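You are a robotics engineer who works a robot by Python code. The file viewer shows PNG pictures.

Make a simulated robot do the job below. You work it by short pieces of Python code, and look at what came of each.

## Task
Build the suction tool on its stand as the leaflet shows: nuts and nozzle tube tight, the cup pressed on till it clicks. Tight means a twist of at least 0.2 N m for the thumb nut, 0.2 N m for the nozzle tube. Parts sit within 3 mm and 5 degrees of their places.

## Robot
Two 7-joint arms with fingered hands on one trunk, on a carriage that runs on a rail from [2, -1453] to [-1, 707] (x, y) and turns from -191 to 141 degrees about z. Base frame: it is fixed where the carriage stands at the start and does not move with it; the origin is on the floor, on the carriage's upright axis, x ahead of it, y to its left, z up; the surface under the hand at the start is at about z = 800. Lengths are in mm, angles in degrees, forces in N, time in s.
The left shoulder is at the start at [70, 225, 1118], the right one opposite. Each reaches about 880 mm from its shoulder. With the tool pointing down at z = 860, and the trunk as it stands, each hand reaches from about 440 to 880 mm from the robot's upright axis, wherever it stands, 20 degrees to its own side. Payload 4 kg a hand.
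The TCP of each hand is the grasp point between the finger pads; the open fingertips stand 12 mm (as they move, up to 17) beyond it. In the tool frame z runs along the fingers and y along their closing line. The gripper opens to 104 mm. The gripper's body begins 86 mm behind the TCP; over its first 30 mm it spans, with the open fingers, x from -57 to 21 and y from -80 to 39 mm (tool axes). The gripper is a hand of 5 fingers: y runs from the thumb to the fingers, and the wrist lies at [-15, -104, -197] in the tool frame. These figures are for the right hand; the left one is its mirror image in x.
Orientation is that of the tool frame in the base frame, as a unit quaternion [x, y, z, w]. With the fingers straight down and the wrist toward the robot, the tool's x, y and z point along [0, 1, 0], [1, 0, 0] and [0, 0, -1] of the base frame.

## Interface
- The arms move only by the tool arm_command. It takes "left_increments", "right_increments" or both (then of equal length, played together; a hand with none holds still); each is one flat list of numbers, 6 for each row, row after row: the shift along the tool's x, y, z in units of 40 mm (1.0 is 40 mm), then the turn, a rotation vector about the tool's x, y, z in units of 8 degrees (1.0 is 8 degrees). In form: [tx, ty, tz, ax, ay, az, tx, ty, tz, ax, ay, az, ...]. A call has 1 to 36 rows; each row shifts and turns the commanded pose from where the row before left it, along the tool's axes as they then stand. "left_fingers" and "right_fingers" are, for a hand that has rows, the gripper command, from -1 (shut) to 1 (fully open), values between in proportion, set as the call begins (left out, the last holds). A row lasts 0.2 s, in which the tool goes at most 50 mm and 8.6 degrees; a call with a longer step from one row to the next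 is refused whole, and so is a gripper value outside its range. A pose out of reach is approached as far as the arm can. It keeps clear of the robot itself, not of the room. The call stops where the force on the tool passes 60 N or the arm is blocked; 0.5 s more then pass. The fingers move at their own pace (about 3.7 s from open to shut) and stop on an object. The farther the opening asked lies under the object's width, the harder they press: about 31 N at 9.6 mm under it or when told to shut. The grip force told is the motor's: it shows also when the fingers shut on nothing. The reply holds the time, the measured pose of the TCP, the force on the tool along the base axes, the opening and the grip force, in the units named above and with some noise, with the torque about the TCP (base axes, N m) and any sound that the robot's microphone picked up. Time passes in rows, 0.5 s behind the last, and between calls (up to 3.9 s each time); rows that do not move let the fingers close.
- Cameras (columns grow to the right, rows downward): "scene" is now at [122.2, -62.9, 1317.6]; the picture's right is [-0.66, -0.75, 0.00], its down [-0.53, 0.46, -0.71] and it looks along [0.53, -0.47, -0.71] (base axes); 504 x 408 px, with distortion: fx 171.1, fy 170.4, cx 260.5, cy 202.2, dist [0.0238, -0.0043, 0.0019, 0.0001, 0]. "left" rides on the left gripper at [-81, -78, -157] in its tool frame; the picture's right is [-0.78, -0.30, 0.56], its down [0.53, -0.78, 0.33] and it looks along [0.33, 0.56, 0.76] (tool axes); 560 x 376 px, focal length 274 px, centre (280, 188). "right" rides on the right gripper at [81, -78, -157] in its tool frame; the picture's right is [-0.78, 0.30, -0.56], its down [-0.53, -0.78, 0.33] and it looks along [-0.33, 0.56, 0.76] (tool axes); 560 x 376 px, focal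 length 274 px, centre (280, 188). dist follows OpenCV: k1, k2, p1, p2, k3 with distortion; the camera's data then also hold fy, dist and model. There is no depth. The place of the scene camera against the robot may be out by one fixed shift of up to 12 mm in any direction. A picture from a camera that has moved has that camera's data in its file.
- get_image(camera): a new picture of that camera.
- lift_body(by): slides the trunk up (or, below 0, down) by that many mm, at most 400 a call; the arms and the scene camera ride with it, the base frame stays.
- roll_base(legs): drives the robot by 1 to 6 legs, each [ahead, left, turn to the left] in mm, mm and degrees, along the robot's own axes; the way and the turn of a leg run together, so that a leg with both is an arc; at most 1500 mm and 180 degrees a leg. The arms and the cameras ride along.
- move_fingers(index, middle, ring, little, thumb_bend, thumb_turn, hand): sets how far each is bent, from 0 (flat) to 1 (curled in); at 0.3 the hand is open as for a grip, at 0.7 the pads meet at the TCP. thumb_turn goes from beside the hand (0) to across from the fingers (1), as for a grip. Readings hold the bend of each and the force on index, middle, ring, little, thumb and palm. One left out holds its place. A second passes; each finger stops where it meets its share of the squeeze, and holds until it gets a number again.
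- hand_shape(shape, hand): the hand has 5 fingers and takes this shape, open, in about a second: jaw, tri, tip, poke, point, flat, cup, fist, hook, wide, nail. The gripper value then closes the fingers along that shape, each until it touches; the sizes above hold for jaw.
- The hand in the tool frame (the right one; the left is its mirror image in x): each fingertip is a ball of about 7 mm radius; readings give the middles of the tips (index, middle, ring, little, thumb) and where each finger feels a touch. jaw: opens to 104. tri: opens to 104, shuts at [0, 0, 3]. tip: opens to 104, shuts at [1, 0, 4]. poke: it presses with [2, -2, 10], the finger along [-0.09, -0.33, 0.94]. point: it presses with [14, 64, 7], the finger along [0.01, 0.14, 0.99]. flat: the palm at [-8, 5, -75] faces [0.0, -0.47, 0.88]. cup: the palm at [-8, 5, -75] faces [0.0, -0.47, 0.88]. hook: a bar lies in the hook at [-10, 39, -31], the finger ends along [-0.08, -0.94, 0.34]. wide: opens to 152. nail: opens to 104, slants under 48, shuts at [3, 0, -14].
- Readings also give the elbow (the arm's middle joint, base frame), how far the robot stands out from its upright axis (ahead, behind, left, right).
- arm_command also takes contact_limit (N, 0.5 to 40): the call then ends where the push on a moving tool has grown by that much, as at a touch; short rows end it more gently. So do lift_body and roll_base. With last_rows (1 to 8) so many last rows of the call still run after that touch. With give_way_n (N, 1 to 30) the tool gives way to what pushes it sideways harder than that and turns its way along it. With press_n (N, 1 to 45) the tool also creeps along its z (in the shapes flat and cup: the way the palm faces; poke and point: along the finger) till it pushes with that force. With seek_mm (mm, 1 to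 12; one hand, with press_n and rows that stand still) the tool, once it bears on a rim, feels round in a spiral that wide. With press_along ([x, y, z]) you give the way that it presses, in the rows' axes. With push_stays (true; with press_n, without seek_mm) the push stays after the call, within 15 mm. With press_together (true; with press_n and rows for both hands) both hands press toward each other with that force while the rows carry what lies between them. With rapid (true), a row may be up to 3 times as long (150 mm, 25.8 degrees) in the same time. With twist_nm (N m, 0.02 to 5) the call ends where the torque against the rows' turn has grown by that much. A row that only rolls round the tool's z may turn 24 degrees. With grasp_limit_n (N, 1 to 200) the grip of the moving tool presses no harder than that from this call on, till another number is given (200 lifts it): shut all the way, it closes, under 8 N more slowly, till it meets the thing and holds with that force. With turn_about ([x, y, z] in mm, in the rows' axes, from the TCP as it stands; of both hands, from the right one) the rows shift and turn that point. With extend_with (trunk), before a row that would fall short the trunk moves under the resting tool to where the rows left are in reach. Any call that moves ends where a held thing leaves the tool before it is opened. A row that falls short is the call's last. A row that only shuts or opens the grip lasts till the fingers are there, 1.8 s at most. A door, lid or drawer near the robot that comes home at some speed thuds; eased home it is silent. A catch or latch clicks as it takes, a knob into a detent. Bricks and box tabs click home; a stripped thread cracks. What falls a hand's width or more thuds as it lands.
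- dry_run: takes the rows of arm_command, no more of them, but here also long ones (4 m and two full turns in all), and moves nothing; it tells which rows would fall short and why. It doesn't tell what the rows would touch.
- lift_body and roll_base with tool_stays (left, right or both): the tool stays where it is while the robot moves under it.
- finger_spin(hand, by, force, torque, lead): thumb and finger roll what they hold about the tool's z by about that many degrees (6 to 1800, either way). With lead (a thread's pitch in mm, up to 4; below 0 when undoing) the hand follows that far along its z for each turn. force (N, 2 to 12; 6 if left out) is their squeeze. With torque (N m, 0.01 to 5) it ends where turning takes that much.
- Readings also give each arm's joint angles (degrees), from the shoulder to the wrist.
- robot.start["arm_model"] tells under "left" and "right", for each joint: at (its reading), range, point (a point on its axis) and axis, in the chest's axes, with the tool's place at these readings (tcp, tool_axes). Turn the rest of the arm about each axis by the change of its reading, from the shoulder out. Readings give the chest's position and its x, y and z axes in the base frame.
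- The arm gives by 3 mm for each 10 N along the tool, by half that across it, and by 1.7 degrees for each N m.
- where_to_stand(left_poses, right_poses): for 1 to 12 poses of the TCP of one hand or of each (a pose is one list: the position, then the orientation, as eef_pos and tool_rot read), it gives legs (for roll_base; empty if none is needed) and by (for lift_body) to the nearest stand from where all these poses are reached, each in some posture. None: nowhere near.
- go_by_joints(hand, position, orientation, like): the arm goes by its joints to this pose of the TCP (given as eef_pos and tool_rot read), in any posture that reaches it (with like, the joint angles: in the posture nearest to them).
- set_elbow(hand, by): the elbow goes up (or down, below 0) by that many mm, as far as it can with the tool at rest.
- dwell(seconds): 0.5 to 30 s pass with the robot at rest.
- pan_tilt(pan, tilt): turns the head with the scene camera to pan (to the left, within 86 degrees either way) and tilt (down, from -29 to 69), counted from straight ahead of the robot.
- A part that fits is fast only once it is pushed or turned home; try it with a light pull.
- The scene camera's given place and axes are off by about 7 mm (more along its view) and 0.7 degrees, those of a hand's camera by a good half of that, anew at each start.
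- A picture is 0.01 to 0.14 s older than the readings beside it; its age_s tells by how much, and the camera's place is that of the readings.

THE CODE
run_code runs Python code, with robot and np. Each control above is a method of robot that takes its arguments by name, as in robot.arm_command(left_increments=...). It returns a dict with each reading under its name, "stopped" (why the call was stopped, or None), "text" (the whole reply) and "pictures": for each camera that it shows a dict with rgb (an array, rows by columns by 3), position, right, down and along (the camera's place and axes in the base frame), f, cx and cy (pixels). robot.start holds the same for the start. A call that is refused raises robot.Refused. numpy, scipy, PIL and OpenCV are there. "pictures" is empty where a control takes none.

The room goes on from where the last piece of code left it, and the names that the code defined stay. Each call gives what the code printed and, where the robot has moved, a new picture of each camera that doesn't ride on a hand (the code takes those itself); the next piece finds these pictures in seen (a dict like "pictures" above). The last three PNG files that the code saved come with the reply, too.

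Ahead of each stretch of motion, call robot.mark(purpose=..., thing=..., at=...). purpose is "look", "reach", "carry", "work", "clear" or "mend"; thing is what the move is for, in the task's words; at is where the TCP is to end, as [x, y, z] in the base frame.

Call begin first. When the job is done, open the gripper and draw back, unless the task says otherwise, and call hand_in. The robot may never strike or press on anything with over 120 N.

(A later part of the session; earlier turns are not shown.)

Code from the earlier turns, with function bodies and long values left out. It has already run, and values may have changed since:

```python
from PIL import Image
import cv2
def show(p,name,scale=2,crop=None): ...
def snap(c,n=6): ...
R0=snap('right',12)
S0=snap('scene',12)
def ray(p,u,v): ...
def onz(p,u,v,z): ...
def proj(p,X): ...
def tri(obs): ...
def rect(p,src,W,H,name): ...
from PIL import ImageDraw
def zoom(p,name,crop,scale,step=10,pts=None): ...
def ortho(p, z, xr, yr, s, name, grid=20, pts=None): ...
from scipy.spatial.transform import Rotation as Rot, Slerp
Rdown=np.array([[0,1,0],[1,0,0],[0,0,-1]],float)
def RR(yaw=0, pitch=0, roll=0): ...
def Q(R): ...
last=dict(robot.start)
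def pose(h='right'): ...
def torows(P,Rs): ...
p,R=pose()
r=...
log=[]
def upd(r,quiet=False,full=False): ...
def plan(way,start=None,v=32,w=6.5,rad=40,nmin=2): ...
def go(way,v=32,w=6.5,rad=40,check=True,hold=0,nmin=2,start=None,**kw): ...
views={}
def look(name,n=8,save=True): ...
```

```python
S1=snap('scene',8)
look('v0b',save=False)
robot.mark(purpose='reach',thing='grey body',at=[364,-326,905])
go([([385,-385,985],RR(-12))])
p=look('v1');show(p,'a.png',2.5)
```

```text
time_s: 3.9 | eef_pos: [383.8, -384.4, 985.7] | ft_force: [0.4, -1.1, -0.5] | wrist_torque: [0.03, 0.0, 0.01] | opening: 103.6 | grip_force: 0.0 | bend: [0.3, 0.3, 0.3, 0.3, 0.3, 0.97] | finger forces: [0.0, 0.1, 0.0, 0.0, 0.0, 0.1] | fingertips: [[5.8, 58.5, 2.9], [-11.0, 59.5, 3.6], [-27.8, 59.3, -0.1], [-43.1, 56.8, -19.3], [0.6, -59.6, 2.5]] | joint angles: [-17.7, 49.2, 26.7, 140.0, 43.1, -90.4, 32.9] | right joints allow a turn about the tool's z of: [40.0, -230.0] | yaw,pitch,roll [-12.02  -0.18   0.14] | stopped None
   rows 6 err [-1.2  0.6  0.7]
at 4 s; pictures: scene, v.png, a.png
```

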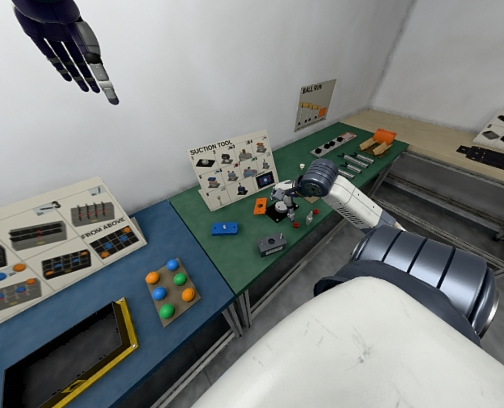

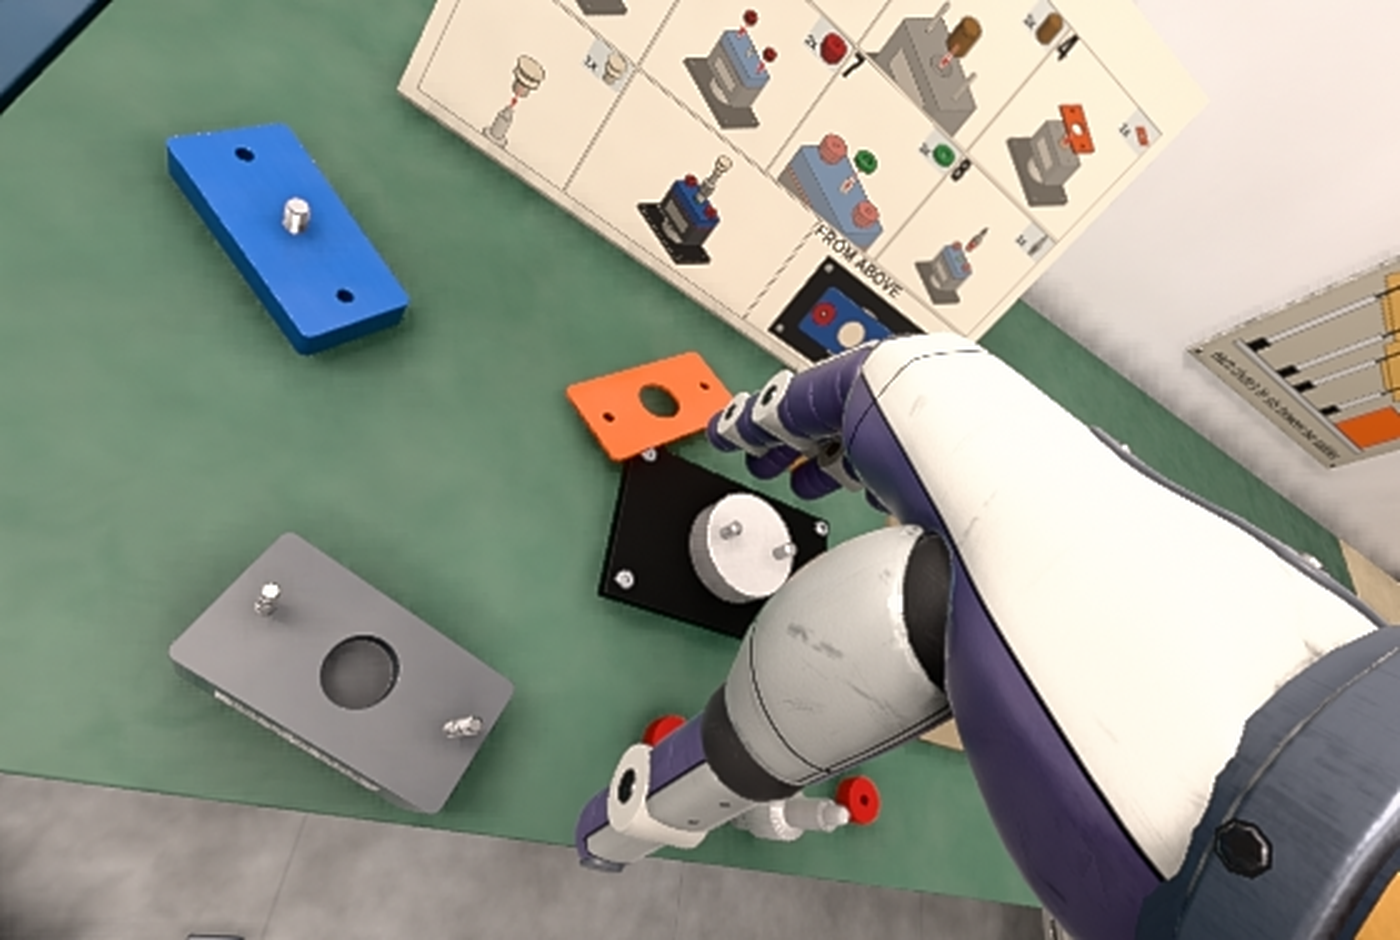

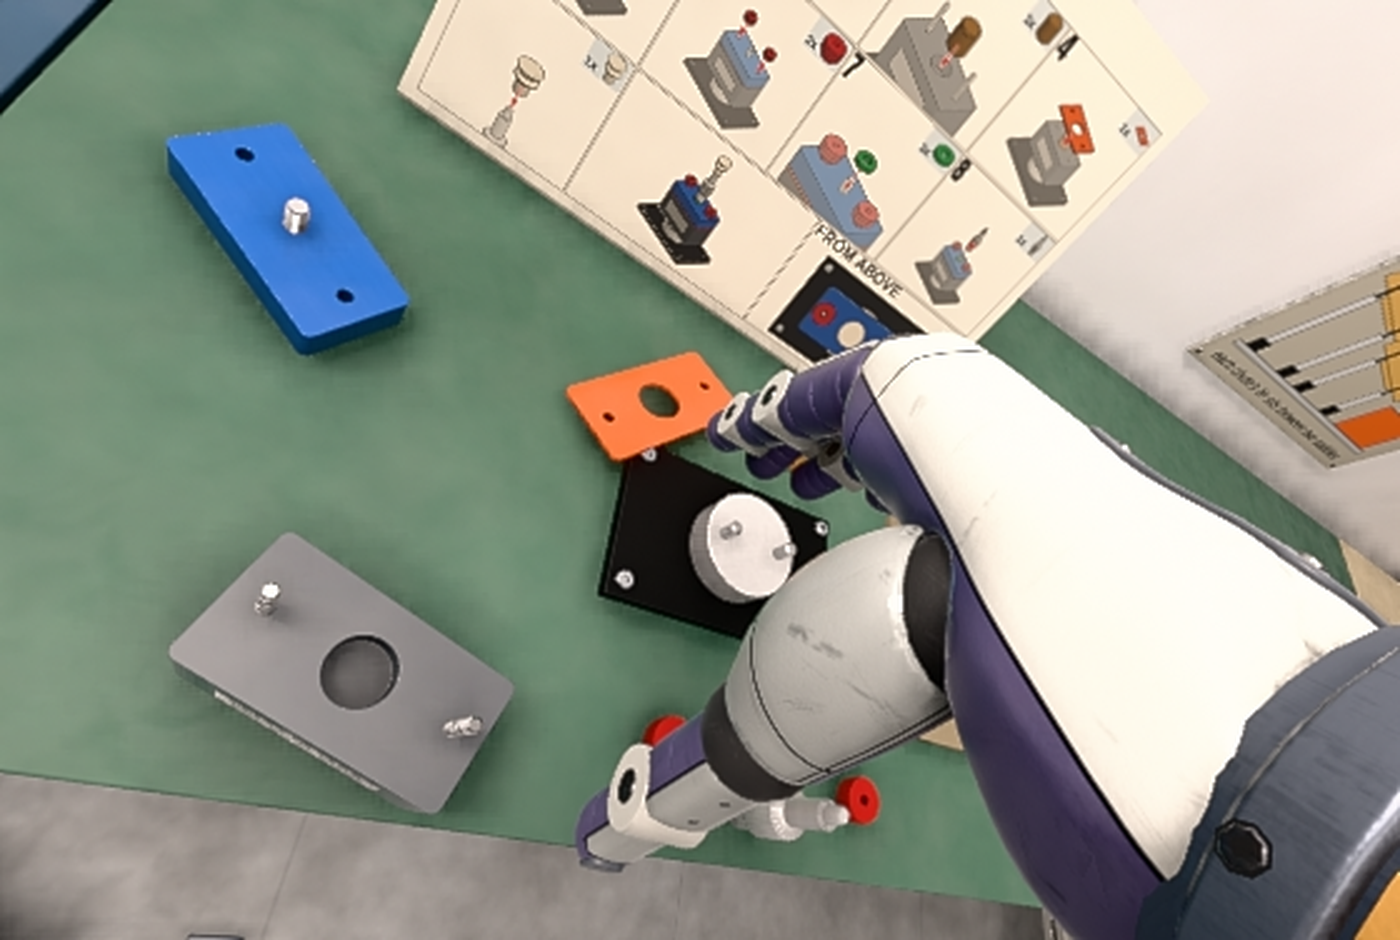

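```python
def patches(p,uvs,name,r=12,s=12,cols=5,marks=None):
    W=(2*r+1)*s;n=len(uvs);I=Image.new('RGB',(W*min(cols,n),W*((n+cols-1)//cols)))
    pad=cv2.copyMakeBorder(p['rgb'],60,60,60,60,cv2.BORDER_CONSTANT)
    for i,(k,(u,v)) in enumerate(uvs.items()):
        a,b=int(round(u)),int(round(v));im=Image.fromarray(pad[b+60-r:b+61+r,a+60-r:a+61+r]).resize((W,W),Image.BICUBIC);d=ImageDraw.Draw(im)
        x,y=(u-a+r+.5)*s,(v-b+r+.5)*s
        d.line([x-6,y,x+6,y],fill=(255,0,255));d.line([x,y-6,x,y+6],fill=(255,0,255));d.text((3,3),f'{k} {u:.1f} {v:.1f}',fill=(255,255,0))
        I.paste(im,((i%cols)*W,(i//cols)*W))
    I.save(name)
def f25(x,y,s=2.5,o=(0,0)): return (x/s-.5+o[0],y/s-.5+o[1])
obs={}
obs['v1']={k:f25(*v) for k,v in dict(ch1=(245.5,154.5),ch2=(345.5,296.5),gh1=(609,417),gh2=(705,386.5),s1=(649,454),s2=(822,528),s3=(625,579),n2=(864,800),bs1=(271,592),bs2=(474,724),bp=(360,672),p1=(735,527),p2=(790,549),leaf=(398,89)).items()}
obs['v0']={k:f25(*v,4,(70,70)) for k,v in dict(ch1=(270,86),ch2=(345,257),gh1=(641,451),gh2=(782.5,434.5),s1=(683,507),s2=(907,647),s3=(613,652),n1=(628.5,867),bs1=(177,550),bs2=(361,749),bp=(254,672),p1=(767,613),p2=(838,655),leaf=(467,27)).items()}
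patches(views['v0'],obs['v0'],'a.png');patches(views['v1'],obs['v1'],'b.png')
for k in obs['v0']:
    if k in obs['v1']: print(k,tri([(views[v],*obs[v][k]) for v in obs]))
```

```text
ch1 (array([ 563.4, -206. ,  849.3]), [0.5, 0.5])
ch2 (array([ 531.5, -262.6,  825.3]), [1.1, 1.1])
gh1 (array([ 542.4, -413.4,  805.8]), [1.2, 1.2])
gh2 (array([ 595.5, -474.8,  808.2]), [0.9, 0.9])
s1 (array([ 528.5, -443.6,  807. ]), [1.5, 1.5])
s2 (array([ 526. , -581.5,  812.7]), [1.2, 1.2])
s3 (array([ 447.7, -443.5,  806.9]), [1.0, 1.0])
bs1 (array([ 381.7, -284.8,  866.4]), [0.1, 0.1])
bs2 (array([ 352.4, -364.6,  869.8]), [0.7, 0.7])
bp (array([ 366.6, -324.7,  835.1]), [0.3, 0.3])
p1 (array([ 486. , -490.4,  840.8]), [1.2, 1.2])
p2 (array([ 484.5, -529. ,  844.6]), [1.0, 1.0])
leaf (array([ 682.5, -238.9,  817.8]), [0.5, 0.5])
at 4 s; pictures: a.png, b.png
```

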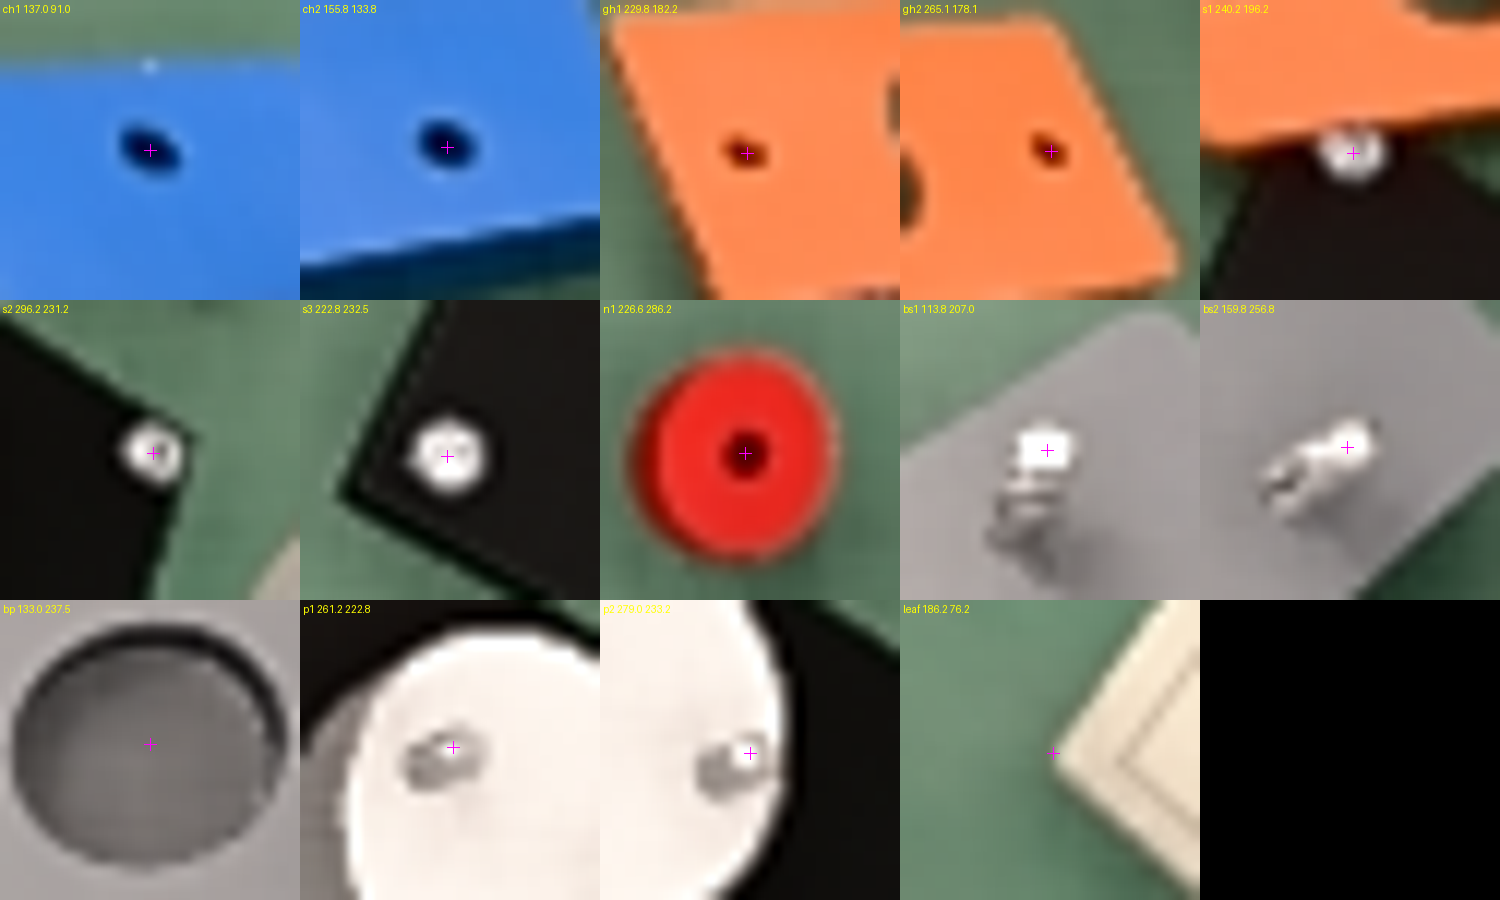

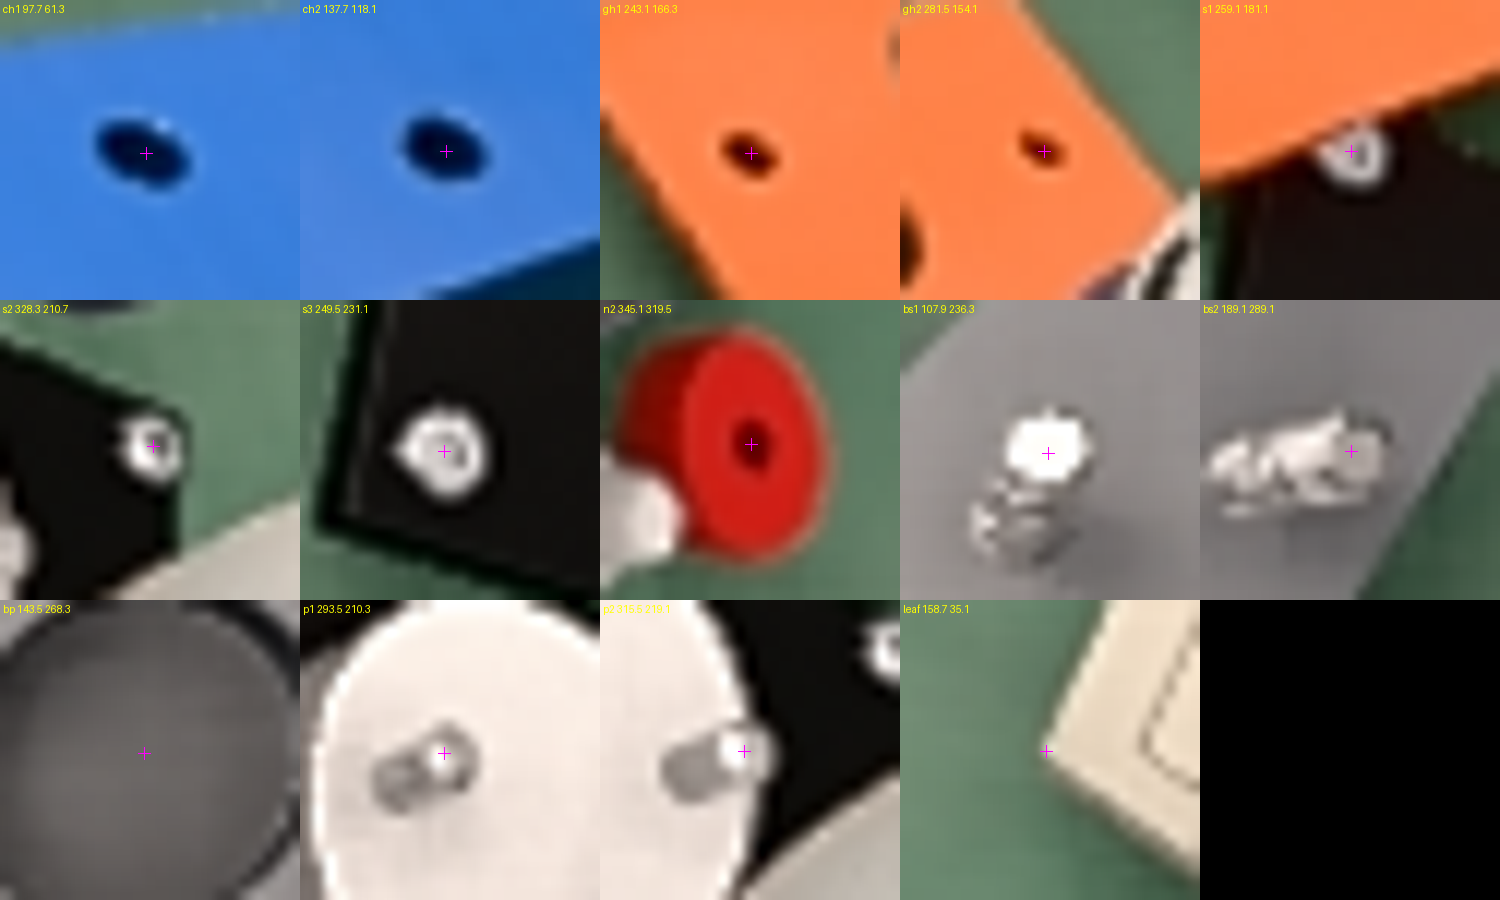

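```python
def fv(mm): return float(np.clip(mm/52-1,-1,1))
go([([366,-325,898],RR(-19.5))],right_fingers=fv(90))
p=look('v2')
```

```text
time_s: 5.6 | eef_pos: [367.2, -326.2, 897.1] | ft_force: [0.6, -0.3, -0.6] | wrist_torque: [0.03, 0.01, 0.02] | opening: 89.3 | grip_force: 0.1 | bend: [0.36, 0.35, 0.35, 0.36, 0.36, 0.98] | finger forces: [0.1, 0.1, 0.0, 0.1, 0.0, 0.0] | fingertips: [[5.9, 50.4, 4.0], [-10.7, 52.4, 4.1], [-26.3, 51.8, -0.4], [-41.8, 52.5, -16.5], [-0.2, -53.4, 3.6]] | joint angles: [-20.9, 38.8, 5.0, 141.8, 14.6, -86.6, 44.0] | right joints allow a turn about the tool's z of: [70.0, -250.0] | yaw,pitch,roll [-19.54   0.12  -0.23] | stopped None
   rows 6 err [ 1.2 -1.2 -0.9]
at 6 s; pictures: scene, v.png
```

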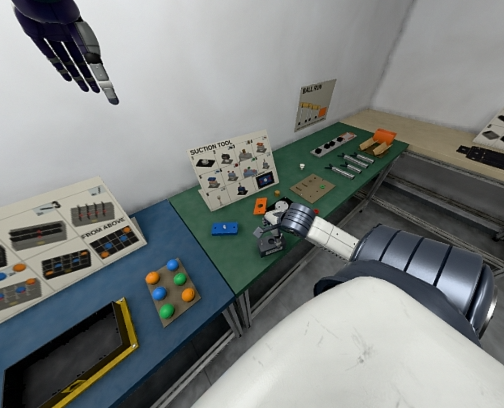

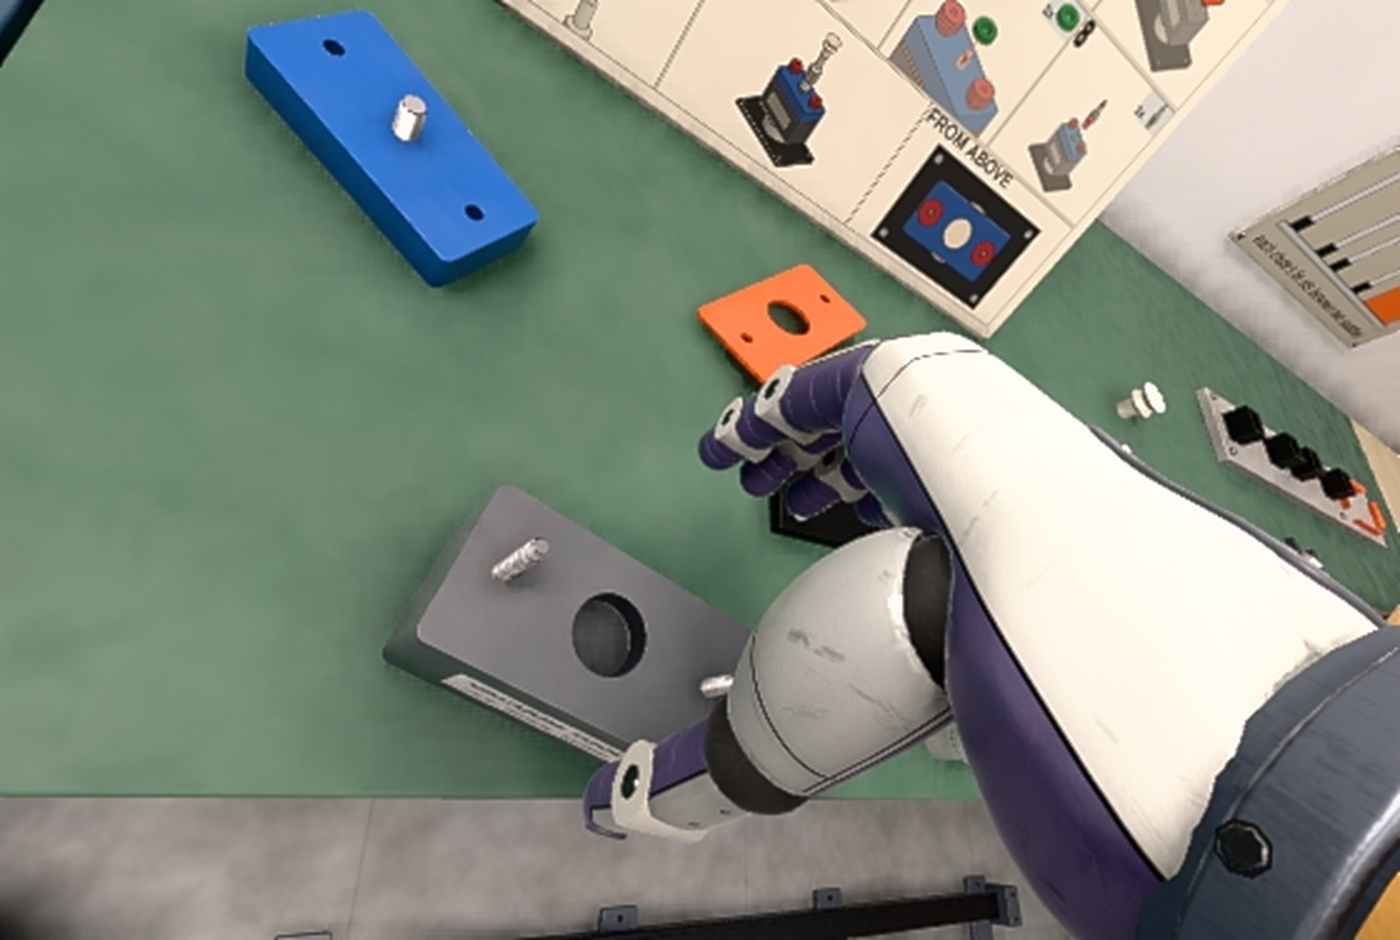

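```python
from scipy.ndimage import map_coordinates,gaussian_filter1d
from scipy.optimize import least_squares
def samp(p,X):
    uv=proj(p,X);im=p['rgb'].astype(float)
    return np.stack([map_coordinates(im[...,c],[uv[...,1],uv[...,0]],order=3,mode='nearest') for c in range(3)],-1)
def circ(p,X,r,band=2.5,ang=(0,360),fixr=False,it=3,Rp=np.eye(3)):
    X=np.array(X,float);r0=r
    for _ in range(it):
        th=np.radians(np.linspace(ang[0],ang[1],60,endpoint=False));ds=np.linspace(-band,band,41)
        U=np.stack([np.cos(th),np.sin(th),0*th],-1)
        S=samp(p,X+(U@Rp.T)[:,None,:]*(r+ds)[None,:,None])
        g=np.linalg.norm(gaussian_filter1d(S,1.5,axis=1,order=1,mode='nearest'),axis=-1)
        k=g.argmax(1);ok=(k>1)&(k<39);E=(U*(r+ds[k])[:,None])[ok,:2]
        f=least_squares(lambda a:np.linalg.norm(E-a[:2],axis=1)-(r0 if fixr else a[2]),[0,0,r],loss='cauchy',f_scale=.25)
        X=X+Rp@np.r_[f.x[:2],0];r=r0 if fixr else f.x[2]
    return X,r,float(np.median(np.abs(f.fun)))
def edge(p,A,B,band=3,n=30,nz=np.array([0,0,1.])):
    A=np.array(A,float);B=np.array(B,float)
    for _ in range(2):
        d=(B-A)/np.linalg.norm(B-A);nn=np.cross(nz,d);t=np.linspace(0,1,n);ds=np.linspace(-band,band,41)
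        S=samp(p,(A+t[:,None]*(B-A))[:,None,:]+ds[None,:,None]*nn)
        g=np.linalg.norm(gaussian_filter1d(S,1.5,axis=1,order=1,mode='nearest'),axis=-1);e=ds[g.argmax(1)]
        f=least_squares(lambda a:a[0]*(1-t)+a[1]*t-e,[np.median(e)]*2,loss='cauchy',f_scale=.25)
        A,B=A+nn*f.x[0],B+nn*f.x[1]
    return A,B
obs['v2']={k:f25(*v) for k,v in dict(ch1=(334,47.5),ch2=(474.5,212.5),gh1=(747,338),gh2=(824.5,298.5),bs1=(540,546),bp=(609,634),gc=(789,317),cs=(413,103)).items()}
obs['v1'].update(gc=f25(659,400),cs=f25(297,207));obs['v0'].update(gc=f25(714,442,4,(70,70)))
obs['v0b']=dict(obs['v0'])
geo=dict(ch1=(818,4),ch2=(818,4),gh1=(808,3.3),gh2=(808,3.3),bp=(838,14),gc=(808,14))
for v in obs:
    for k,(z,r) in geo.items():
        if k in obs[v]:
            X,rr,e=circ(views[v],onz(views[v],*obs[v][k],z),r);uv=proj(views[v],X)[0]
            print(v,k,X.round(1),round(rr,2),round(e,2),(uv-obs[v][k]).round(2));obs[v][k]=tuple(uv)
for k in obs['v1']:
    o=[(views[v],*obs[v][k]) for v in obs if k in obs[v]]
    if len(o)>1: print(k,tri(o))
rect(views['v2'],[f25(457,672),f25(640,760),f25(622,768),f25(441,685)],900,200,'a.png')
show(views['v2'],'b.png',7,(280,0,480,140))
```

```text
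v1 ch1 [ 588.4 -196.4  818. ] 3.8 0.12 [-0.29  0.05]
v1 ch2 [ 537.3 -261.1  818. ] 3.62 0.12 [-0.13 -0.1 ]
v1 gh1 [ 542.  -412.5  808. ] 3.12 0.21 [-0.09  0.15]
v1 gh2 [ 596.9 -474.3  808. ] 3.06 0.34 [-0.27 -0.27]
v1 bp [ 366.5 -324.8  838. ] 14.14 0.01 [ 0.28 -0.04]
v1 gc [ 569.2 -442.7  808. ] 12.26 0.72 [-0.23  0.2 ]
v0 ch1 [ 585.7 -197.7  818. ] 3.52 0.13 [-0.05  0.03]
v0 ch2 [ 535.1 -262.1  818. ] 3.54 0.09 [-0.01 -0.17]
v0 gh1 [ 539.1 -412.5  808. ] 2.37 0.24 [-0.37  0.07]
v0 gh2 [ 594.8 -474.5  808. ] 3.28 0.24 [-0.15 -0.2 ]
v0 bp [ 365.6 -324.7  838. ] 13.91 0.12 [0.17 0.1 ]
v0 gc [ 566.7 -442.2  808. ] 12.24 0.74 [-0.56 -0.27]
v2 ch1 [ 587.8 -197.9  818. ] 3.74 0.13 [0.01 0.14]
v2 ch2 [ 536.8 -262.5  818. ] 3.73 0.01 [-0.16  0.09]
v2 gh1 [ 541.9 -414.5  808. ] 3.07 0.21 [-0.19 -0.14]
v2 gh2 [ 596.8 -476.6  808. ] 2.74 0.18 [-0.03  0.09]
v2 bp [ 366.2 -329.9  838. ] 14.3 0.0 [0.51 0.24]
v2 gc [ 569.2 -446.7  808. ] 11.94 1.19 [0.21 0.29]
v0b ch1 [ 585.9 -197.8  818. ] 3.51 0.12 [-0.01 -0.14]
v0b ch2 [ 535.1 -262.2  818. ] 3.62 0.01 [-0.01 -0.22]
v0b gh1 [ 539.8 -412.9  808. ] 3.04 0.28 [-0.09 -0.16]
v0b gh2 [ 594.7 -474.5  808. ] 3.25 0.15 [-0.2  -0.16]
v0b bp [ 365.7 -324.7  838. ] 13.88 0.12 [ 0.08 -0.02]
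v0b gc [ 566.1 -443.4  808. ] 12.59 1.18 [-0.18  0.29]
ch1 (array([ 583.8, -198.4,  821.7]), [1.4, 0.7, 0.2, 0.6])
ch2 (array([ 534.1, -262.1,  820.9]), [1.4, 0.7, 0.1, 0.8])
gh1 (array([ 538.3, -411.7,  811.5]), [1.4, 1.1, 0.3, 0.7])
gh2 (array([ 593.2, -473.2,  811.1]), [1.3, 0.6, 0.2, 0.7])
s1 (array([ 528.2, -443.8,  806.6]), [2.0, 1.0, 1.0])
s2 (array([ 525.7, -581.6,  812.5]), [1.6, 0.8, 0.7])
s3 (array([ 447.5, -443.5,  806.5]), [1.3, 0.7, 0.6])
bs1 (array([ 378.4, -285.7,  879.5]), [1.0, 0.5, 0.4, 0.6])
bs2 (array([ 352.3, -364.5,  869.5]), [0.9, 0.5, 0.4])
bp (array([ 364. , -324.4,  848.2]), [1.4, 0.7, 0.5, 0.6])
p1 (array([ 485.7, -490.5,  840.6]), [1.6, 0.8, 0.8])
p2 (array([ 484.2, -529.1,  844.4]), [1.3, 0.7, 0.6])
leaf (array([ 682.1, -239.2,  818. ]), [0.7, 0.3, 0.4])
gc (array([ 563.2, -440.8,  814.1]), [1.8, 0.4, 0.4, 1.4])
cs (array([ 559.4, -229.2,  836.5]), [0.3, 0.3])
at 6 s; pictures: a.png, b.png
```

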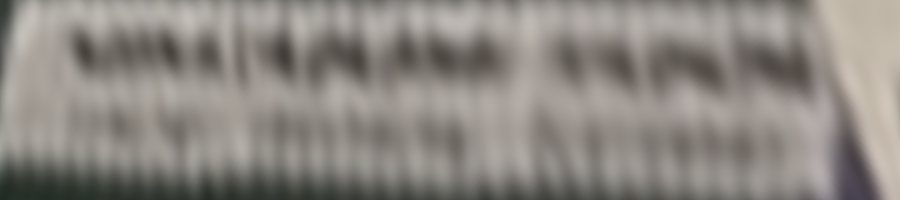

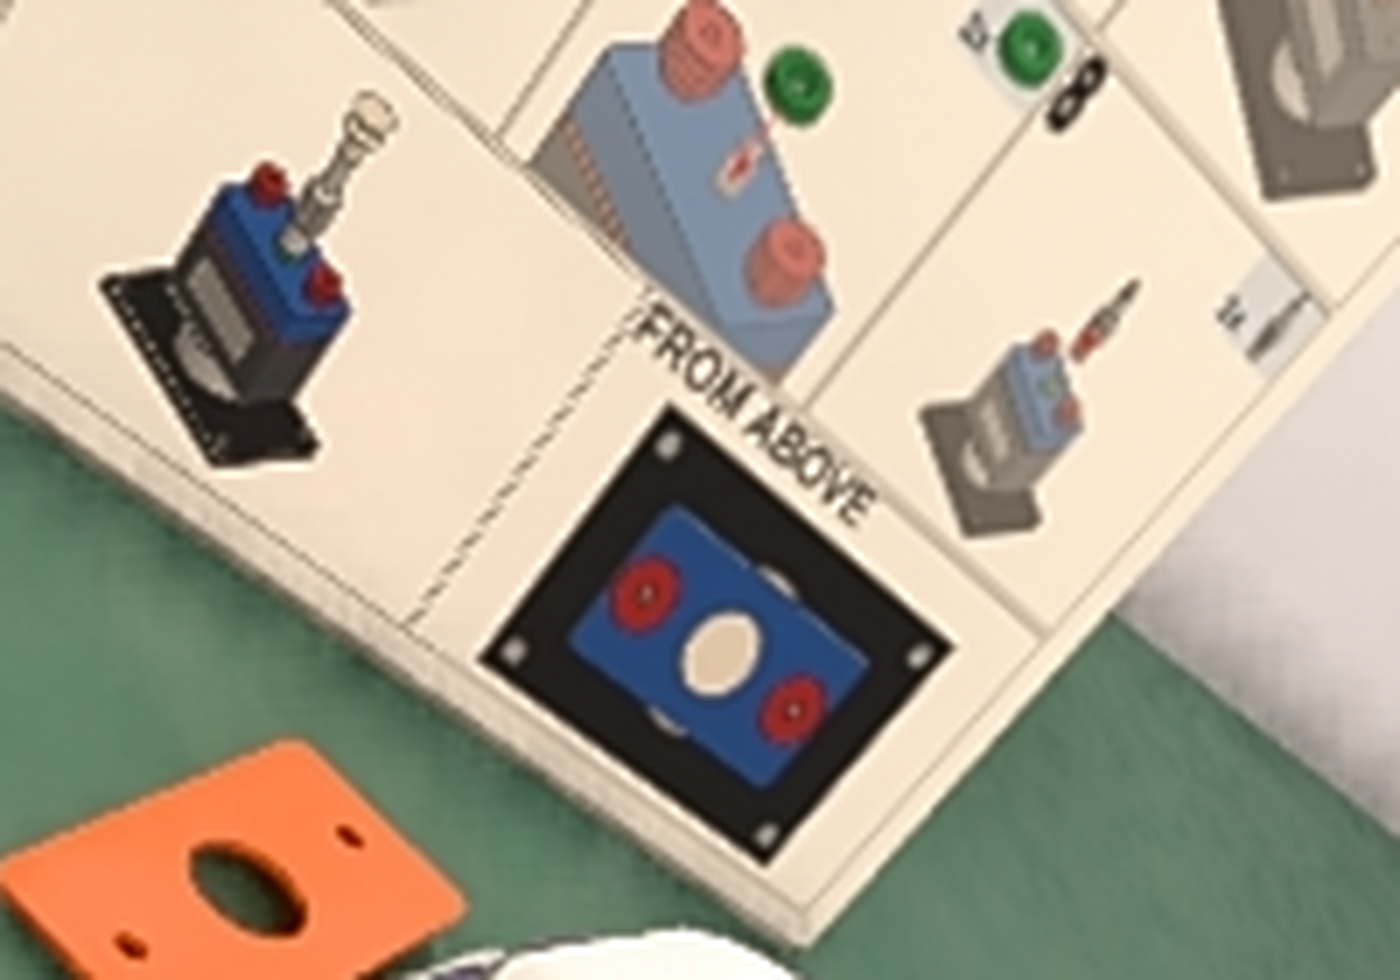

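```python
def overlay(p,name,crop,scale,curves=[],pts=[],tips=False):
    im=p['rgb'][crop[1]:crop[3],crop[0]:crop[2]]
    I=Image.fromarray(im).resize((int(im.shape[1]*scale),int(im.shape[0]*scale)),Image.BICUBIC);d=ImageDraw.Draw(I)
    T=lambda uv:(uv-np.array(crop[:2])+.5)*scale
    for u in range((crop[0]//10+1)*10,crop[2],10):
        x=(u-crop[0]+.5)*scale; d.line([x,0,x,8],fill=(255,255,0)); d.text((x+2,8),str(u),fill=(255,255,0))
    for v in range((crop[1]//10+1)*10,crop[3],10):
        y=(v-crop[1]+.5)*scale; d.line([0,y,8,y],fill=(255,255,0)); d.text((10,y-5),str(v),fill=(255,255,0))
    curves=list(curves)
    if tips:
        for t in p['tips']:
            X=p['tcp']+p['R']@t;n=X-p['position'];n/=np.linalg.norm(n);a=np.cross(n,[0,0,1]);a/=np.linalg.norm(a);b=np.cross(n,a)
            th=np.linspace(0,2*np.pi,40)[:,None];curves.append(X+7*(np.cos(th)*a+np.sin(th)*b))
    cols=[(0,255,255),(255,255,0),(255,0,255),(0,255,0)]
    for i,c in enumerate(curves): d.line([tuple(q) for q in T(proj(p,np.array(c,float)))],fill=cols[i%4])
    for X in pts:
        x,y=T(proj(p,np.array(X,float)))[0];d.ellipse([x-2,y-2,x+2,y+2],fill=(255,0,255))
    I.save(name)
def ring(X,r,R=np.eye(3)):
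    th=np.linspace(0,2*np.pi,50);return np.array(X,float)+r*np.stack([np.cos(th),np.sin(th),0*th],-1)@R.T
HE=np.zeros(6);PN={}
def cal(v,he=None,pn=None):
    p=views[v];he=HE if he is None else he;pn=PN.get(v,np.zeros(6)) if pn is None else pn
    q=dict(p);R=p['R'];C=np.array([p['right'],p['down'],p['along']]).T
    C=R@Rot.from_rotvec(he[3:],degrees=True).as_matrix()@R.T@C;o=p['position']+R@he[:3]
    N=Rot.from_rotvec(pn[3:],degrees=True).as_matrix();C=N@C;o=p['tcp']+pn[:3]+N@(o-p['tcp'])
    q['position']=o;q['right'],q['down'],q['along']=C.T;q['tcp']=p['tcp']+pn[:3];q['R']=N@R
    return q
for v in views:
    p=views[v];print(v,p['R'].T@(p['position']-p['tcp']),p['R'].T@p['along'],p['R'].T@p['right'])
overlay(views['v2'],'a.png',(220,140,380,350),6,tips=True)
```

```text
v0 [  81.5  -77.9 -157.8] [-0.3333  0.5547  0.7624] [-0.777   0.2964 -0.5553]
v0b [  81.6  -78.  -157.8] [-0.3333  0.5552  0.762 ] [-0.7768  0.2965 -0.5557]
v1 [  82.44986982  -77.56748625 -158.55246464] [-0.33366916  0.55526779  0.76183921] [-0.77662173  0.29620331 -0.55608083]
v2 [  81.52579659  -78.2640624  -157.48819329] [-0.33543854  0.55533985  0.76090284] [-0.77691059  0.29391339 -0.55692321]
at 6 s; pictures: a.png
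```

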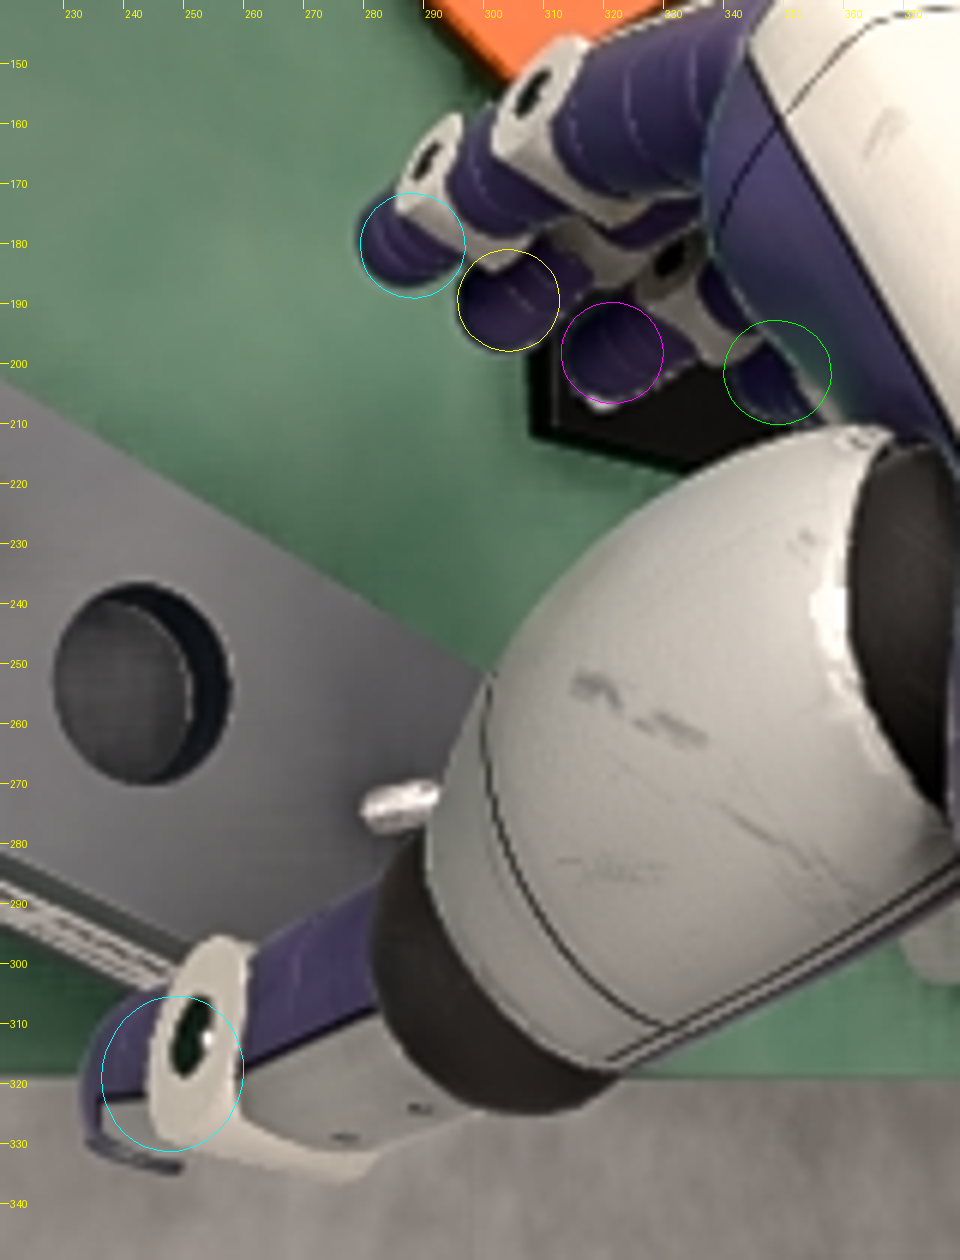

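```python
sig={'leaf':.7,'p1':.6,'p2':.6,'bs1':.5,'bs2':.7,'s1':.5,'s2':.4,'s3':.4,'gc':.7,'cs':.7}
PT={};samez=[('ch1','ch2'),('s1','s2'),('s1','s3'),('p1','p2'),('bs1','bs2')];knownz={}
tipobs=[('v2',1,proj(views['v2'],views['v2']['tcp']+views['v2']['R']@views['v2']['tips'][1])[0]+[-.3,0])]
def BA(show_=True):
    global HE
    vs=list(obs);ks=sorted({k for v in vs for k in obs[v] if sum(k in obs[w] for w in vs if w!='v0b')>1})
    X0=np.array([tri([(cal(v),*obs[v][k]) for v in vs if k in obs[v]])[0] for k in ks])
    def res(a,det=False):
        he=a[:6];pn=a[6:6+6*len(vs)].reshape(-1,6);X=dict(zip(ks,a[6+6*len(vs):].reshape(-1,3)))
        out=[he/[2.5,2.5,2.5,.3,.3,.3],(pn/[.4,.4,.4,.08,.08,.08]).ravel()]
        for i,v in enumerate(vs):
            q=cal(v,he,pn[i]);kk=[k for k in obs[v] if k in X]
            if not kk: continue
            e=proj(q,np.array([X[k] for k in kk]))-np.array([obs[v][k] for k in kk])
            if det: print(v,pn[i].round(2),'max',kk[np.abs(e).max(1).argmax()],np.abs(e).max().round(2))
            out.append((e/np.array([sig.get(k,.2) for k in kk])[:,None]).ravel())
        for v,j,uv in tipobs:
            q=cal(v,he,np.zeros(6));out.append((proj(q,q['tcp']+q['R']@q['tips'][j])[0]-uv)/1.)
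        out.append([(X[a_][2]-X[b_][2])/.2 for a_,b_ in samez if a_ in X and b_ in X])
        out.append([(X[k][2]-z)/s for k,(z,s) in knownz.items() if k in X])
        return np.concatenate(out)
    f=least_squares(res,np.r_[HE,np.zeros(6*len(vs)),X0.ravel()],loss='soft_l1',f_scale=2)
    HE=f.x[:6]
    for i,v in enumerate(vs):PN[v]=f.x[6+6*i:12+6*i]
    sd=np.sqrt(np.diag(np.linalg.inv(f.jac.T@f.jac)));PT.update(dict(zip(ks,f.x[6+6*len(vs):].reshape(-1,3))))
    print('HE',HE.round(2),sd[:6].round(2),'cost',round(f.cost,1))
    if show_:
        res(f.x,True)
        for k,s in zip(ks,sd[6+6*len(vs):].reshape(-1,3)):print(k,PT[k].round(1),s.round(1))
BA()
def box(c,yaw,w,l):
    R=Rot.from_euler('z',yaw,degrees=True).as_matrix()
    return np.array(c,float)+np.array([[w/2,l/2,0],[w/2,-l/2,0],[-w/2,-l/2,0],[-w/2,l/2,0],[w/2,l/2,0]])@R.T
def fitbox(p,c,yaw,w,l,sides=range(4),fr=None,band=3):
    B=box(c,yaw,w,l);out=[]
    for i in sides:
        a,b=(fr or {}).get(i,(.12,.88))
        A_,B_=edge(p,B[i]+(B[i+1]-B[i])*a,B[i]+(B[i+1]-B[i])*b,band);d=B_-A_;d/=np.linalg.norm(d)
        ang=(np.degrees(np.arctan2(d[1],d[0]))+90*(i+1)-yaw+180)%360-180+yaw
        out.append((i,round(float(ang),2),round(float(np.cross([0,0,1],d)@(A_-c)),2)))
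    return out
for v in ['v0','v1']: print(fitbox(cal(v),PT['bp'],-19.5,54,108))
print(fitbox(cal('v2'),PT['bp'],-19.5,54,108,[0,2,3],{0:(.1,.8),2:(.4,.9)}))
c=PT['bp']
overlay(cal('v2'),'a.png',(140,180,320,320),7,[box(c,-19.5,54,108),box([c[0],c[1],800],-19.5,54,108),ring(c,13.5)],[PT['bs1']])
```

```text
HE [-1.15  0.25  1.09 -0.15 -0.01 -0.17] [1.32 1.71 1.75 0.18 0.18 0.28] cost 9.0
v1 [-0.79 -0.48 -0.09 -0.02  0.07 -0.01] max s1 0.4
v0 [ 0.19  0.1   0.07  0.   -0.04  0.01] max gc 0.29
v2 [ 0.23  0.18 -0.03  0.02 -0.01  0.  ] max cs 0.3
v0b [ 0.16  0.14  0.05  0.01 -0.03  0.01] max gc 0.29
bp [ 364.8 -325.4  848.4] [1.2 1.5 1.9]
bs1 [ 379.1 -286.8  879.3] [1.3 1.5 2.2]
bs2 [ 351.6 -363.9  879.3] [1.3 1.6 2.2]
ch1 [ 585.7 -198.5  819.9] [1.7 1.7 2.5]
ch2 [ 535.3 -262.7  819.9] [1.6 1.6 2.5]
cs [ 559.4 -230.1  836.1] [3.3 1.7 3.8]
gc [ 564.4 -441.2  814.1] [2.5 2.2 3.4]
gh1 [ 539.6 -412.2  811.4] [1.5 1.6 2.3]
gh2 [ 594.5 -473.5  811.2] [1.7 1.8 2.4]
leaf [ 694.9 -237.3  805.9] [13.6  3.1 13.5]
p1 [ 483.8 -487.9  846.8] [2.4 2.4 4. ]
p2 [ 484.4 -528.2  846.8] [2.5 2.7 4. ]
s1 [ 524.8 -441.6  814.7] [2.1 1.9 3.3]
s2 [ 526.1 -580.6  814.7] [2.5 2.6 3.3]
s3 [ 445.6 -441.5  814.7] [1.7 1.8 3.3]
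[(0, -19.32, 27.96), (1, -19.24, 54.95), (2, -19.5, 27.86), (3, -19.54, 54.75)]
[(0, -19.34, 28.08), (1, -19.23, 54.85), (2, -19.4, 27.71), (3, -19.4, 54.9)]
[(0, -19.25, 27.96), (2, -19.55, 30.84), (3, -19.52, 54.87)]
at 6 s; pictures: a.png
```

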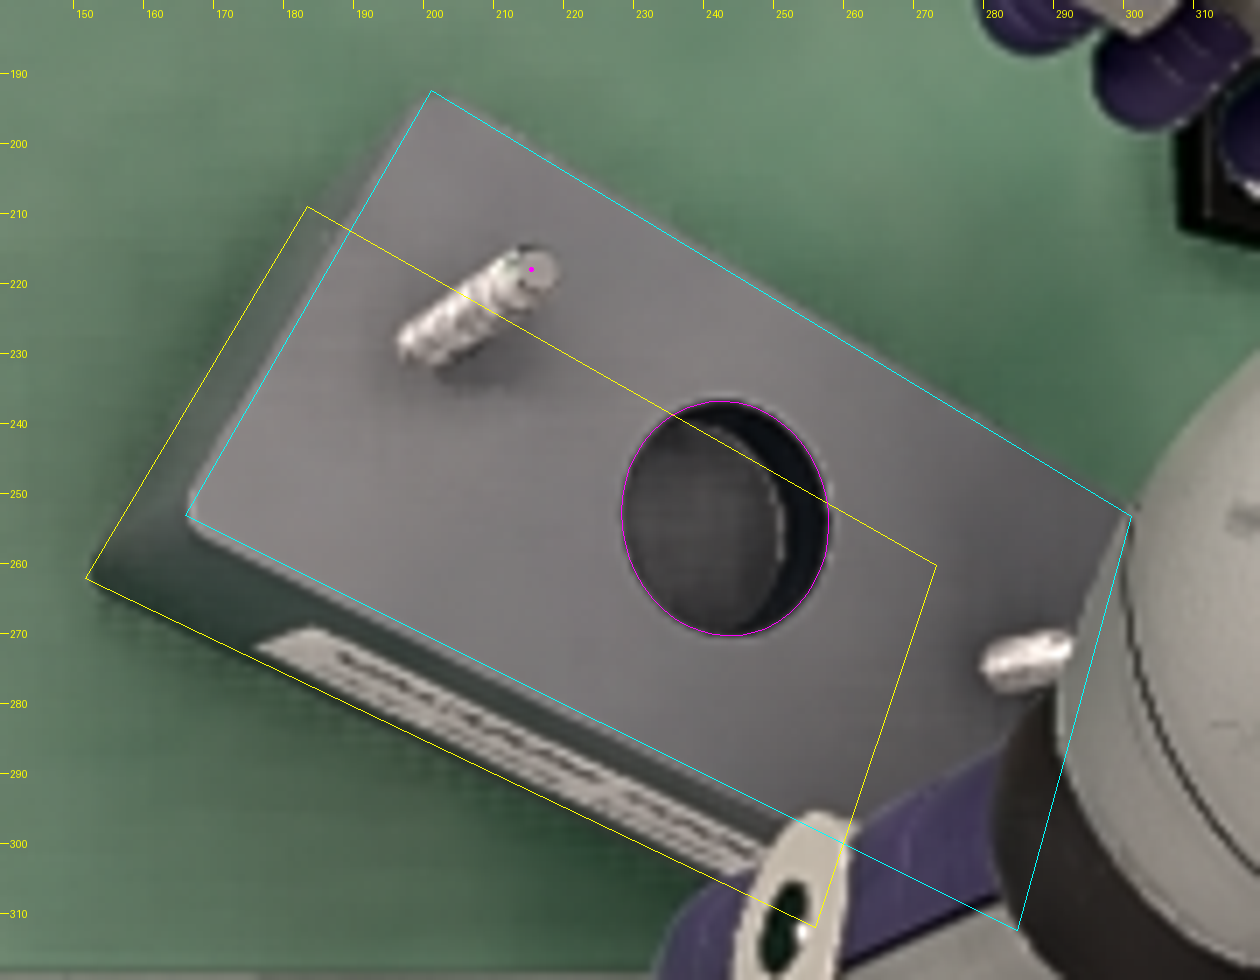

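```python
CAMT=np.array([81.55,-77.95,-157.8]);CAMR=views['v0']['R'].T@np.array([views['v0'][k] for k in ['right','down','along']]).T
def campose():
    p=robot.get_image(camera='right')['pictures']['right']
    R=Rot.from_matrix(np.array([p[k] for k in ['right','down','along']]).T@np.linalg.inv(CAMR)).as_matrix()
    return p['position']-R@CAMT,R
def ypr(R): return (Rot.from_matrix(R@Rdown.T).as_euler('ZYX',degrees=True)*[1,-1,1]).round(2)
print(campose()[0],ypr(campose()[1]))
CMD=(np.array([367.2,-325.9,897.2]),RR(-19.52,.12,-.18))
def mv(way,fresh=False,**kw):
    global CMD
    r=go(way,start=None if (fresh or CMD is None) else CMD,**kw)
    CMD=(np.array(way[-1][0],float),way[-1][1]) if (r['stopped'] is None and 'press_n' not in kw and 'give_way_n' not in kw) else None
    return r
def still(n=1,**kw):
    global CMD
    r=upd(robot.arm_command(right_increments=[0.]*6*n,**kw))
    if r['stopped'] or 'press_n' in kw or 'give_way_n' in kw: CMD=None
    return r
robot.mark(purpose='reach',thing='grey body',at=[365,-325,829])
mv([([365.5,-323.5,829],RR(-19.4))],v=22,right_fingers=fv(72))
still(1,right_fingers=fv(44))
p=look('v3')
```

```text
[ 366.89101068 -326.5063234   897.04181962] [-19.65   0.22  -0.3 ]
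time_s: 7.0 | eef_pos: [365.8, -323.6, 828.0] | ft_force: [1.0, -0.4, -0.2] | wrist_torque: [0.02, 0.02, -0.02] | opening: 72.0 | grip_force: 0.1 | bend: [0.42, 0.43, 0.42, 0.43, 0.43, 0.99] | finger forces: [0.0, 0.1, 0.1, 0.0, 0.0, 0.0] | fingertips: [[6.0, 43.0, 4.4], [-11.0, 43.2, 3.8], [-27.0, 44.0, -0.5], [-42.4, 43.3, -12.1], [-0.2, -43.4, 3.0]] | joint angles: [-25.7, 34.7, 0.3, 133.8, 6.3, -74.5, 43.9] | right joints allow a turn about the tool's z of: [80.0, -250.0] | yaw,pitch,roll [-19.38   0.03  -0.16] | stopped None
   rows 5 err [ 0.3 -0.1 -1. ]
time_s: 8.3 | eef_pos: [366.0, -323.8, 828.3] | ft_force: [0.2, 0.2, 0.1] | mean force: [0.15, -0.33, -0.1] | wrist_torque: [0.01, 0.04, -0.02] | opening: 45.9 | grip_force: 12.3 | bend: [0.5, 0.5, 0.51, 0.51, 0.55, 1.0] | finger forces: [11.3, 6.7, 3.2, 0.0, 21.0, 0.1] | fingertips: [[5.2, 32.5, 3.6], [-10.5, 33.1, 4.2], [-26.4, 31.4, -0.7], [-41.8, 35.5, -12.3], [1.4, -32.4, 3.5]] | touch: [[5.4, 28.8, 3.7], [-11.1, 29.4, 3.9], [-26.9, 27.3, -0.3], -, [1.8, -28.1, 2.5]] | joint angles: [-25.7, 34.7, 0.4, 133.8, 6.4, -74.5, 43.9] | right joints allow a turn about the tool's z of: [80.0, -250.0] | yaw,pitch,roll [-19.38   0.03  -0.16] | stopped None
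at 8 s; pictures: scene, v.png
```

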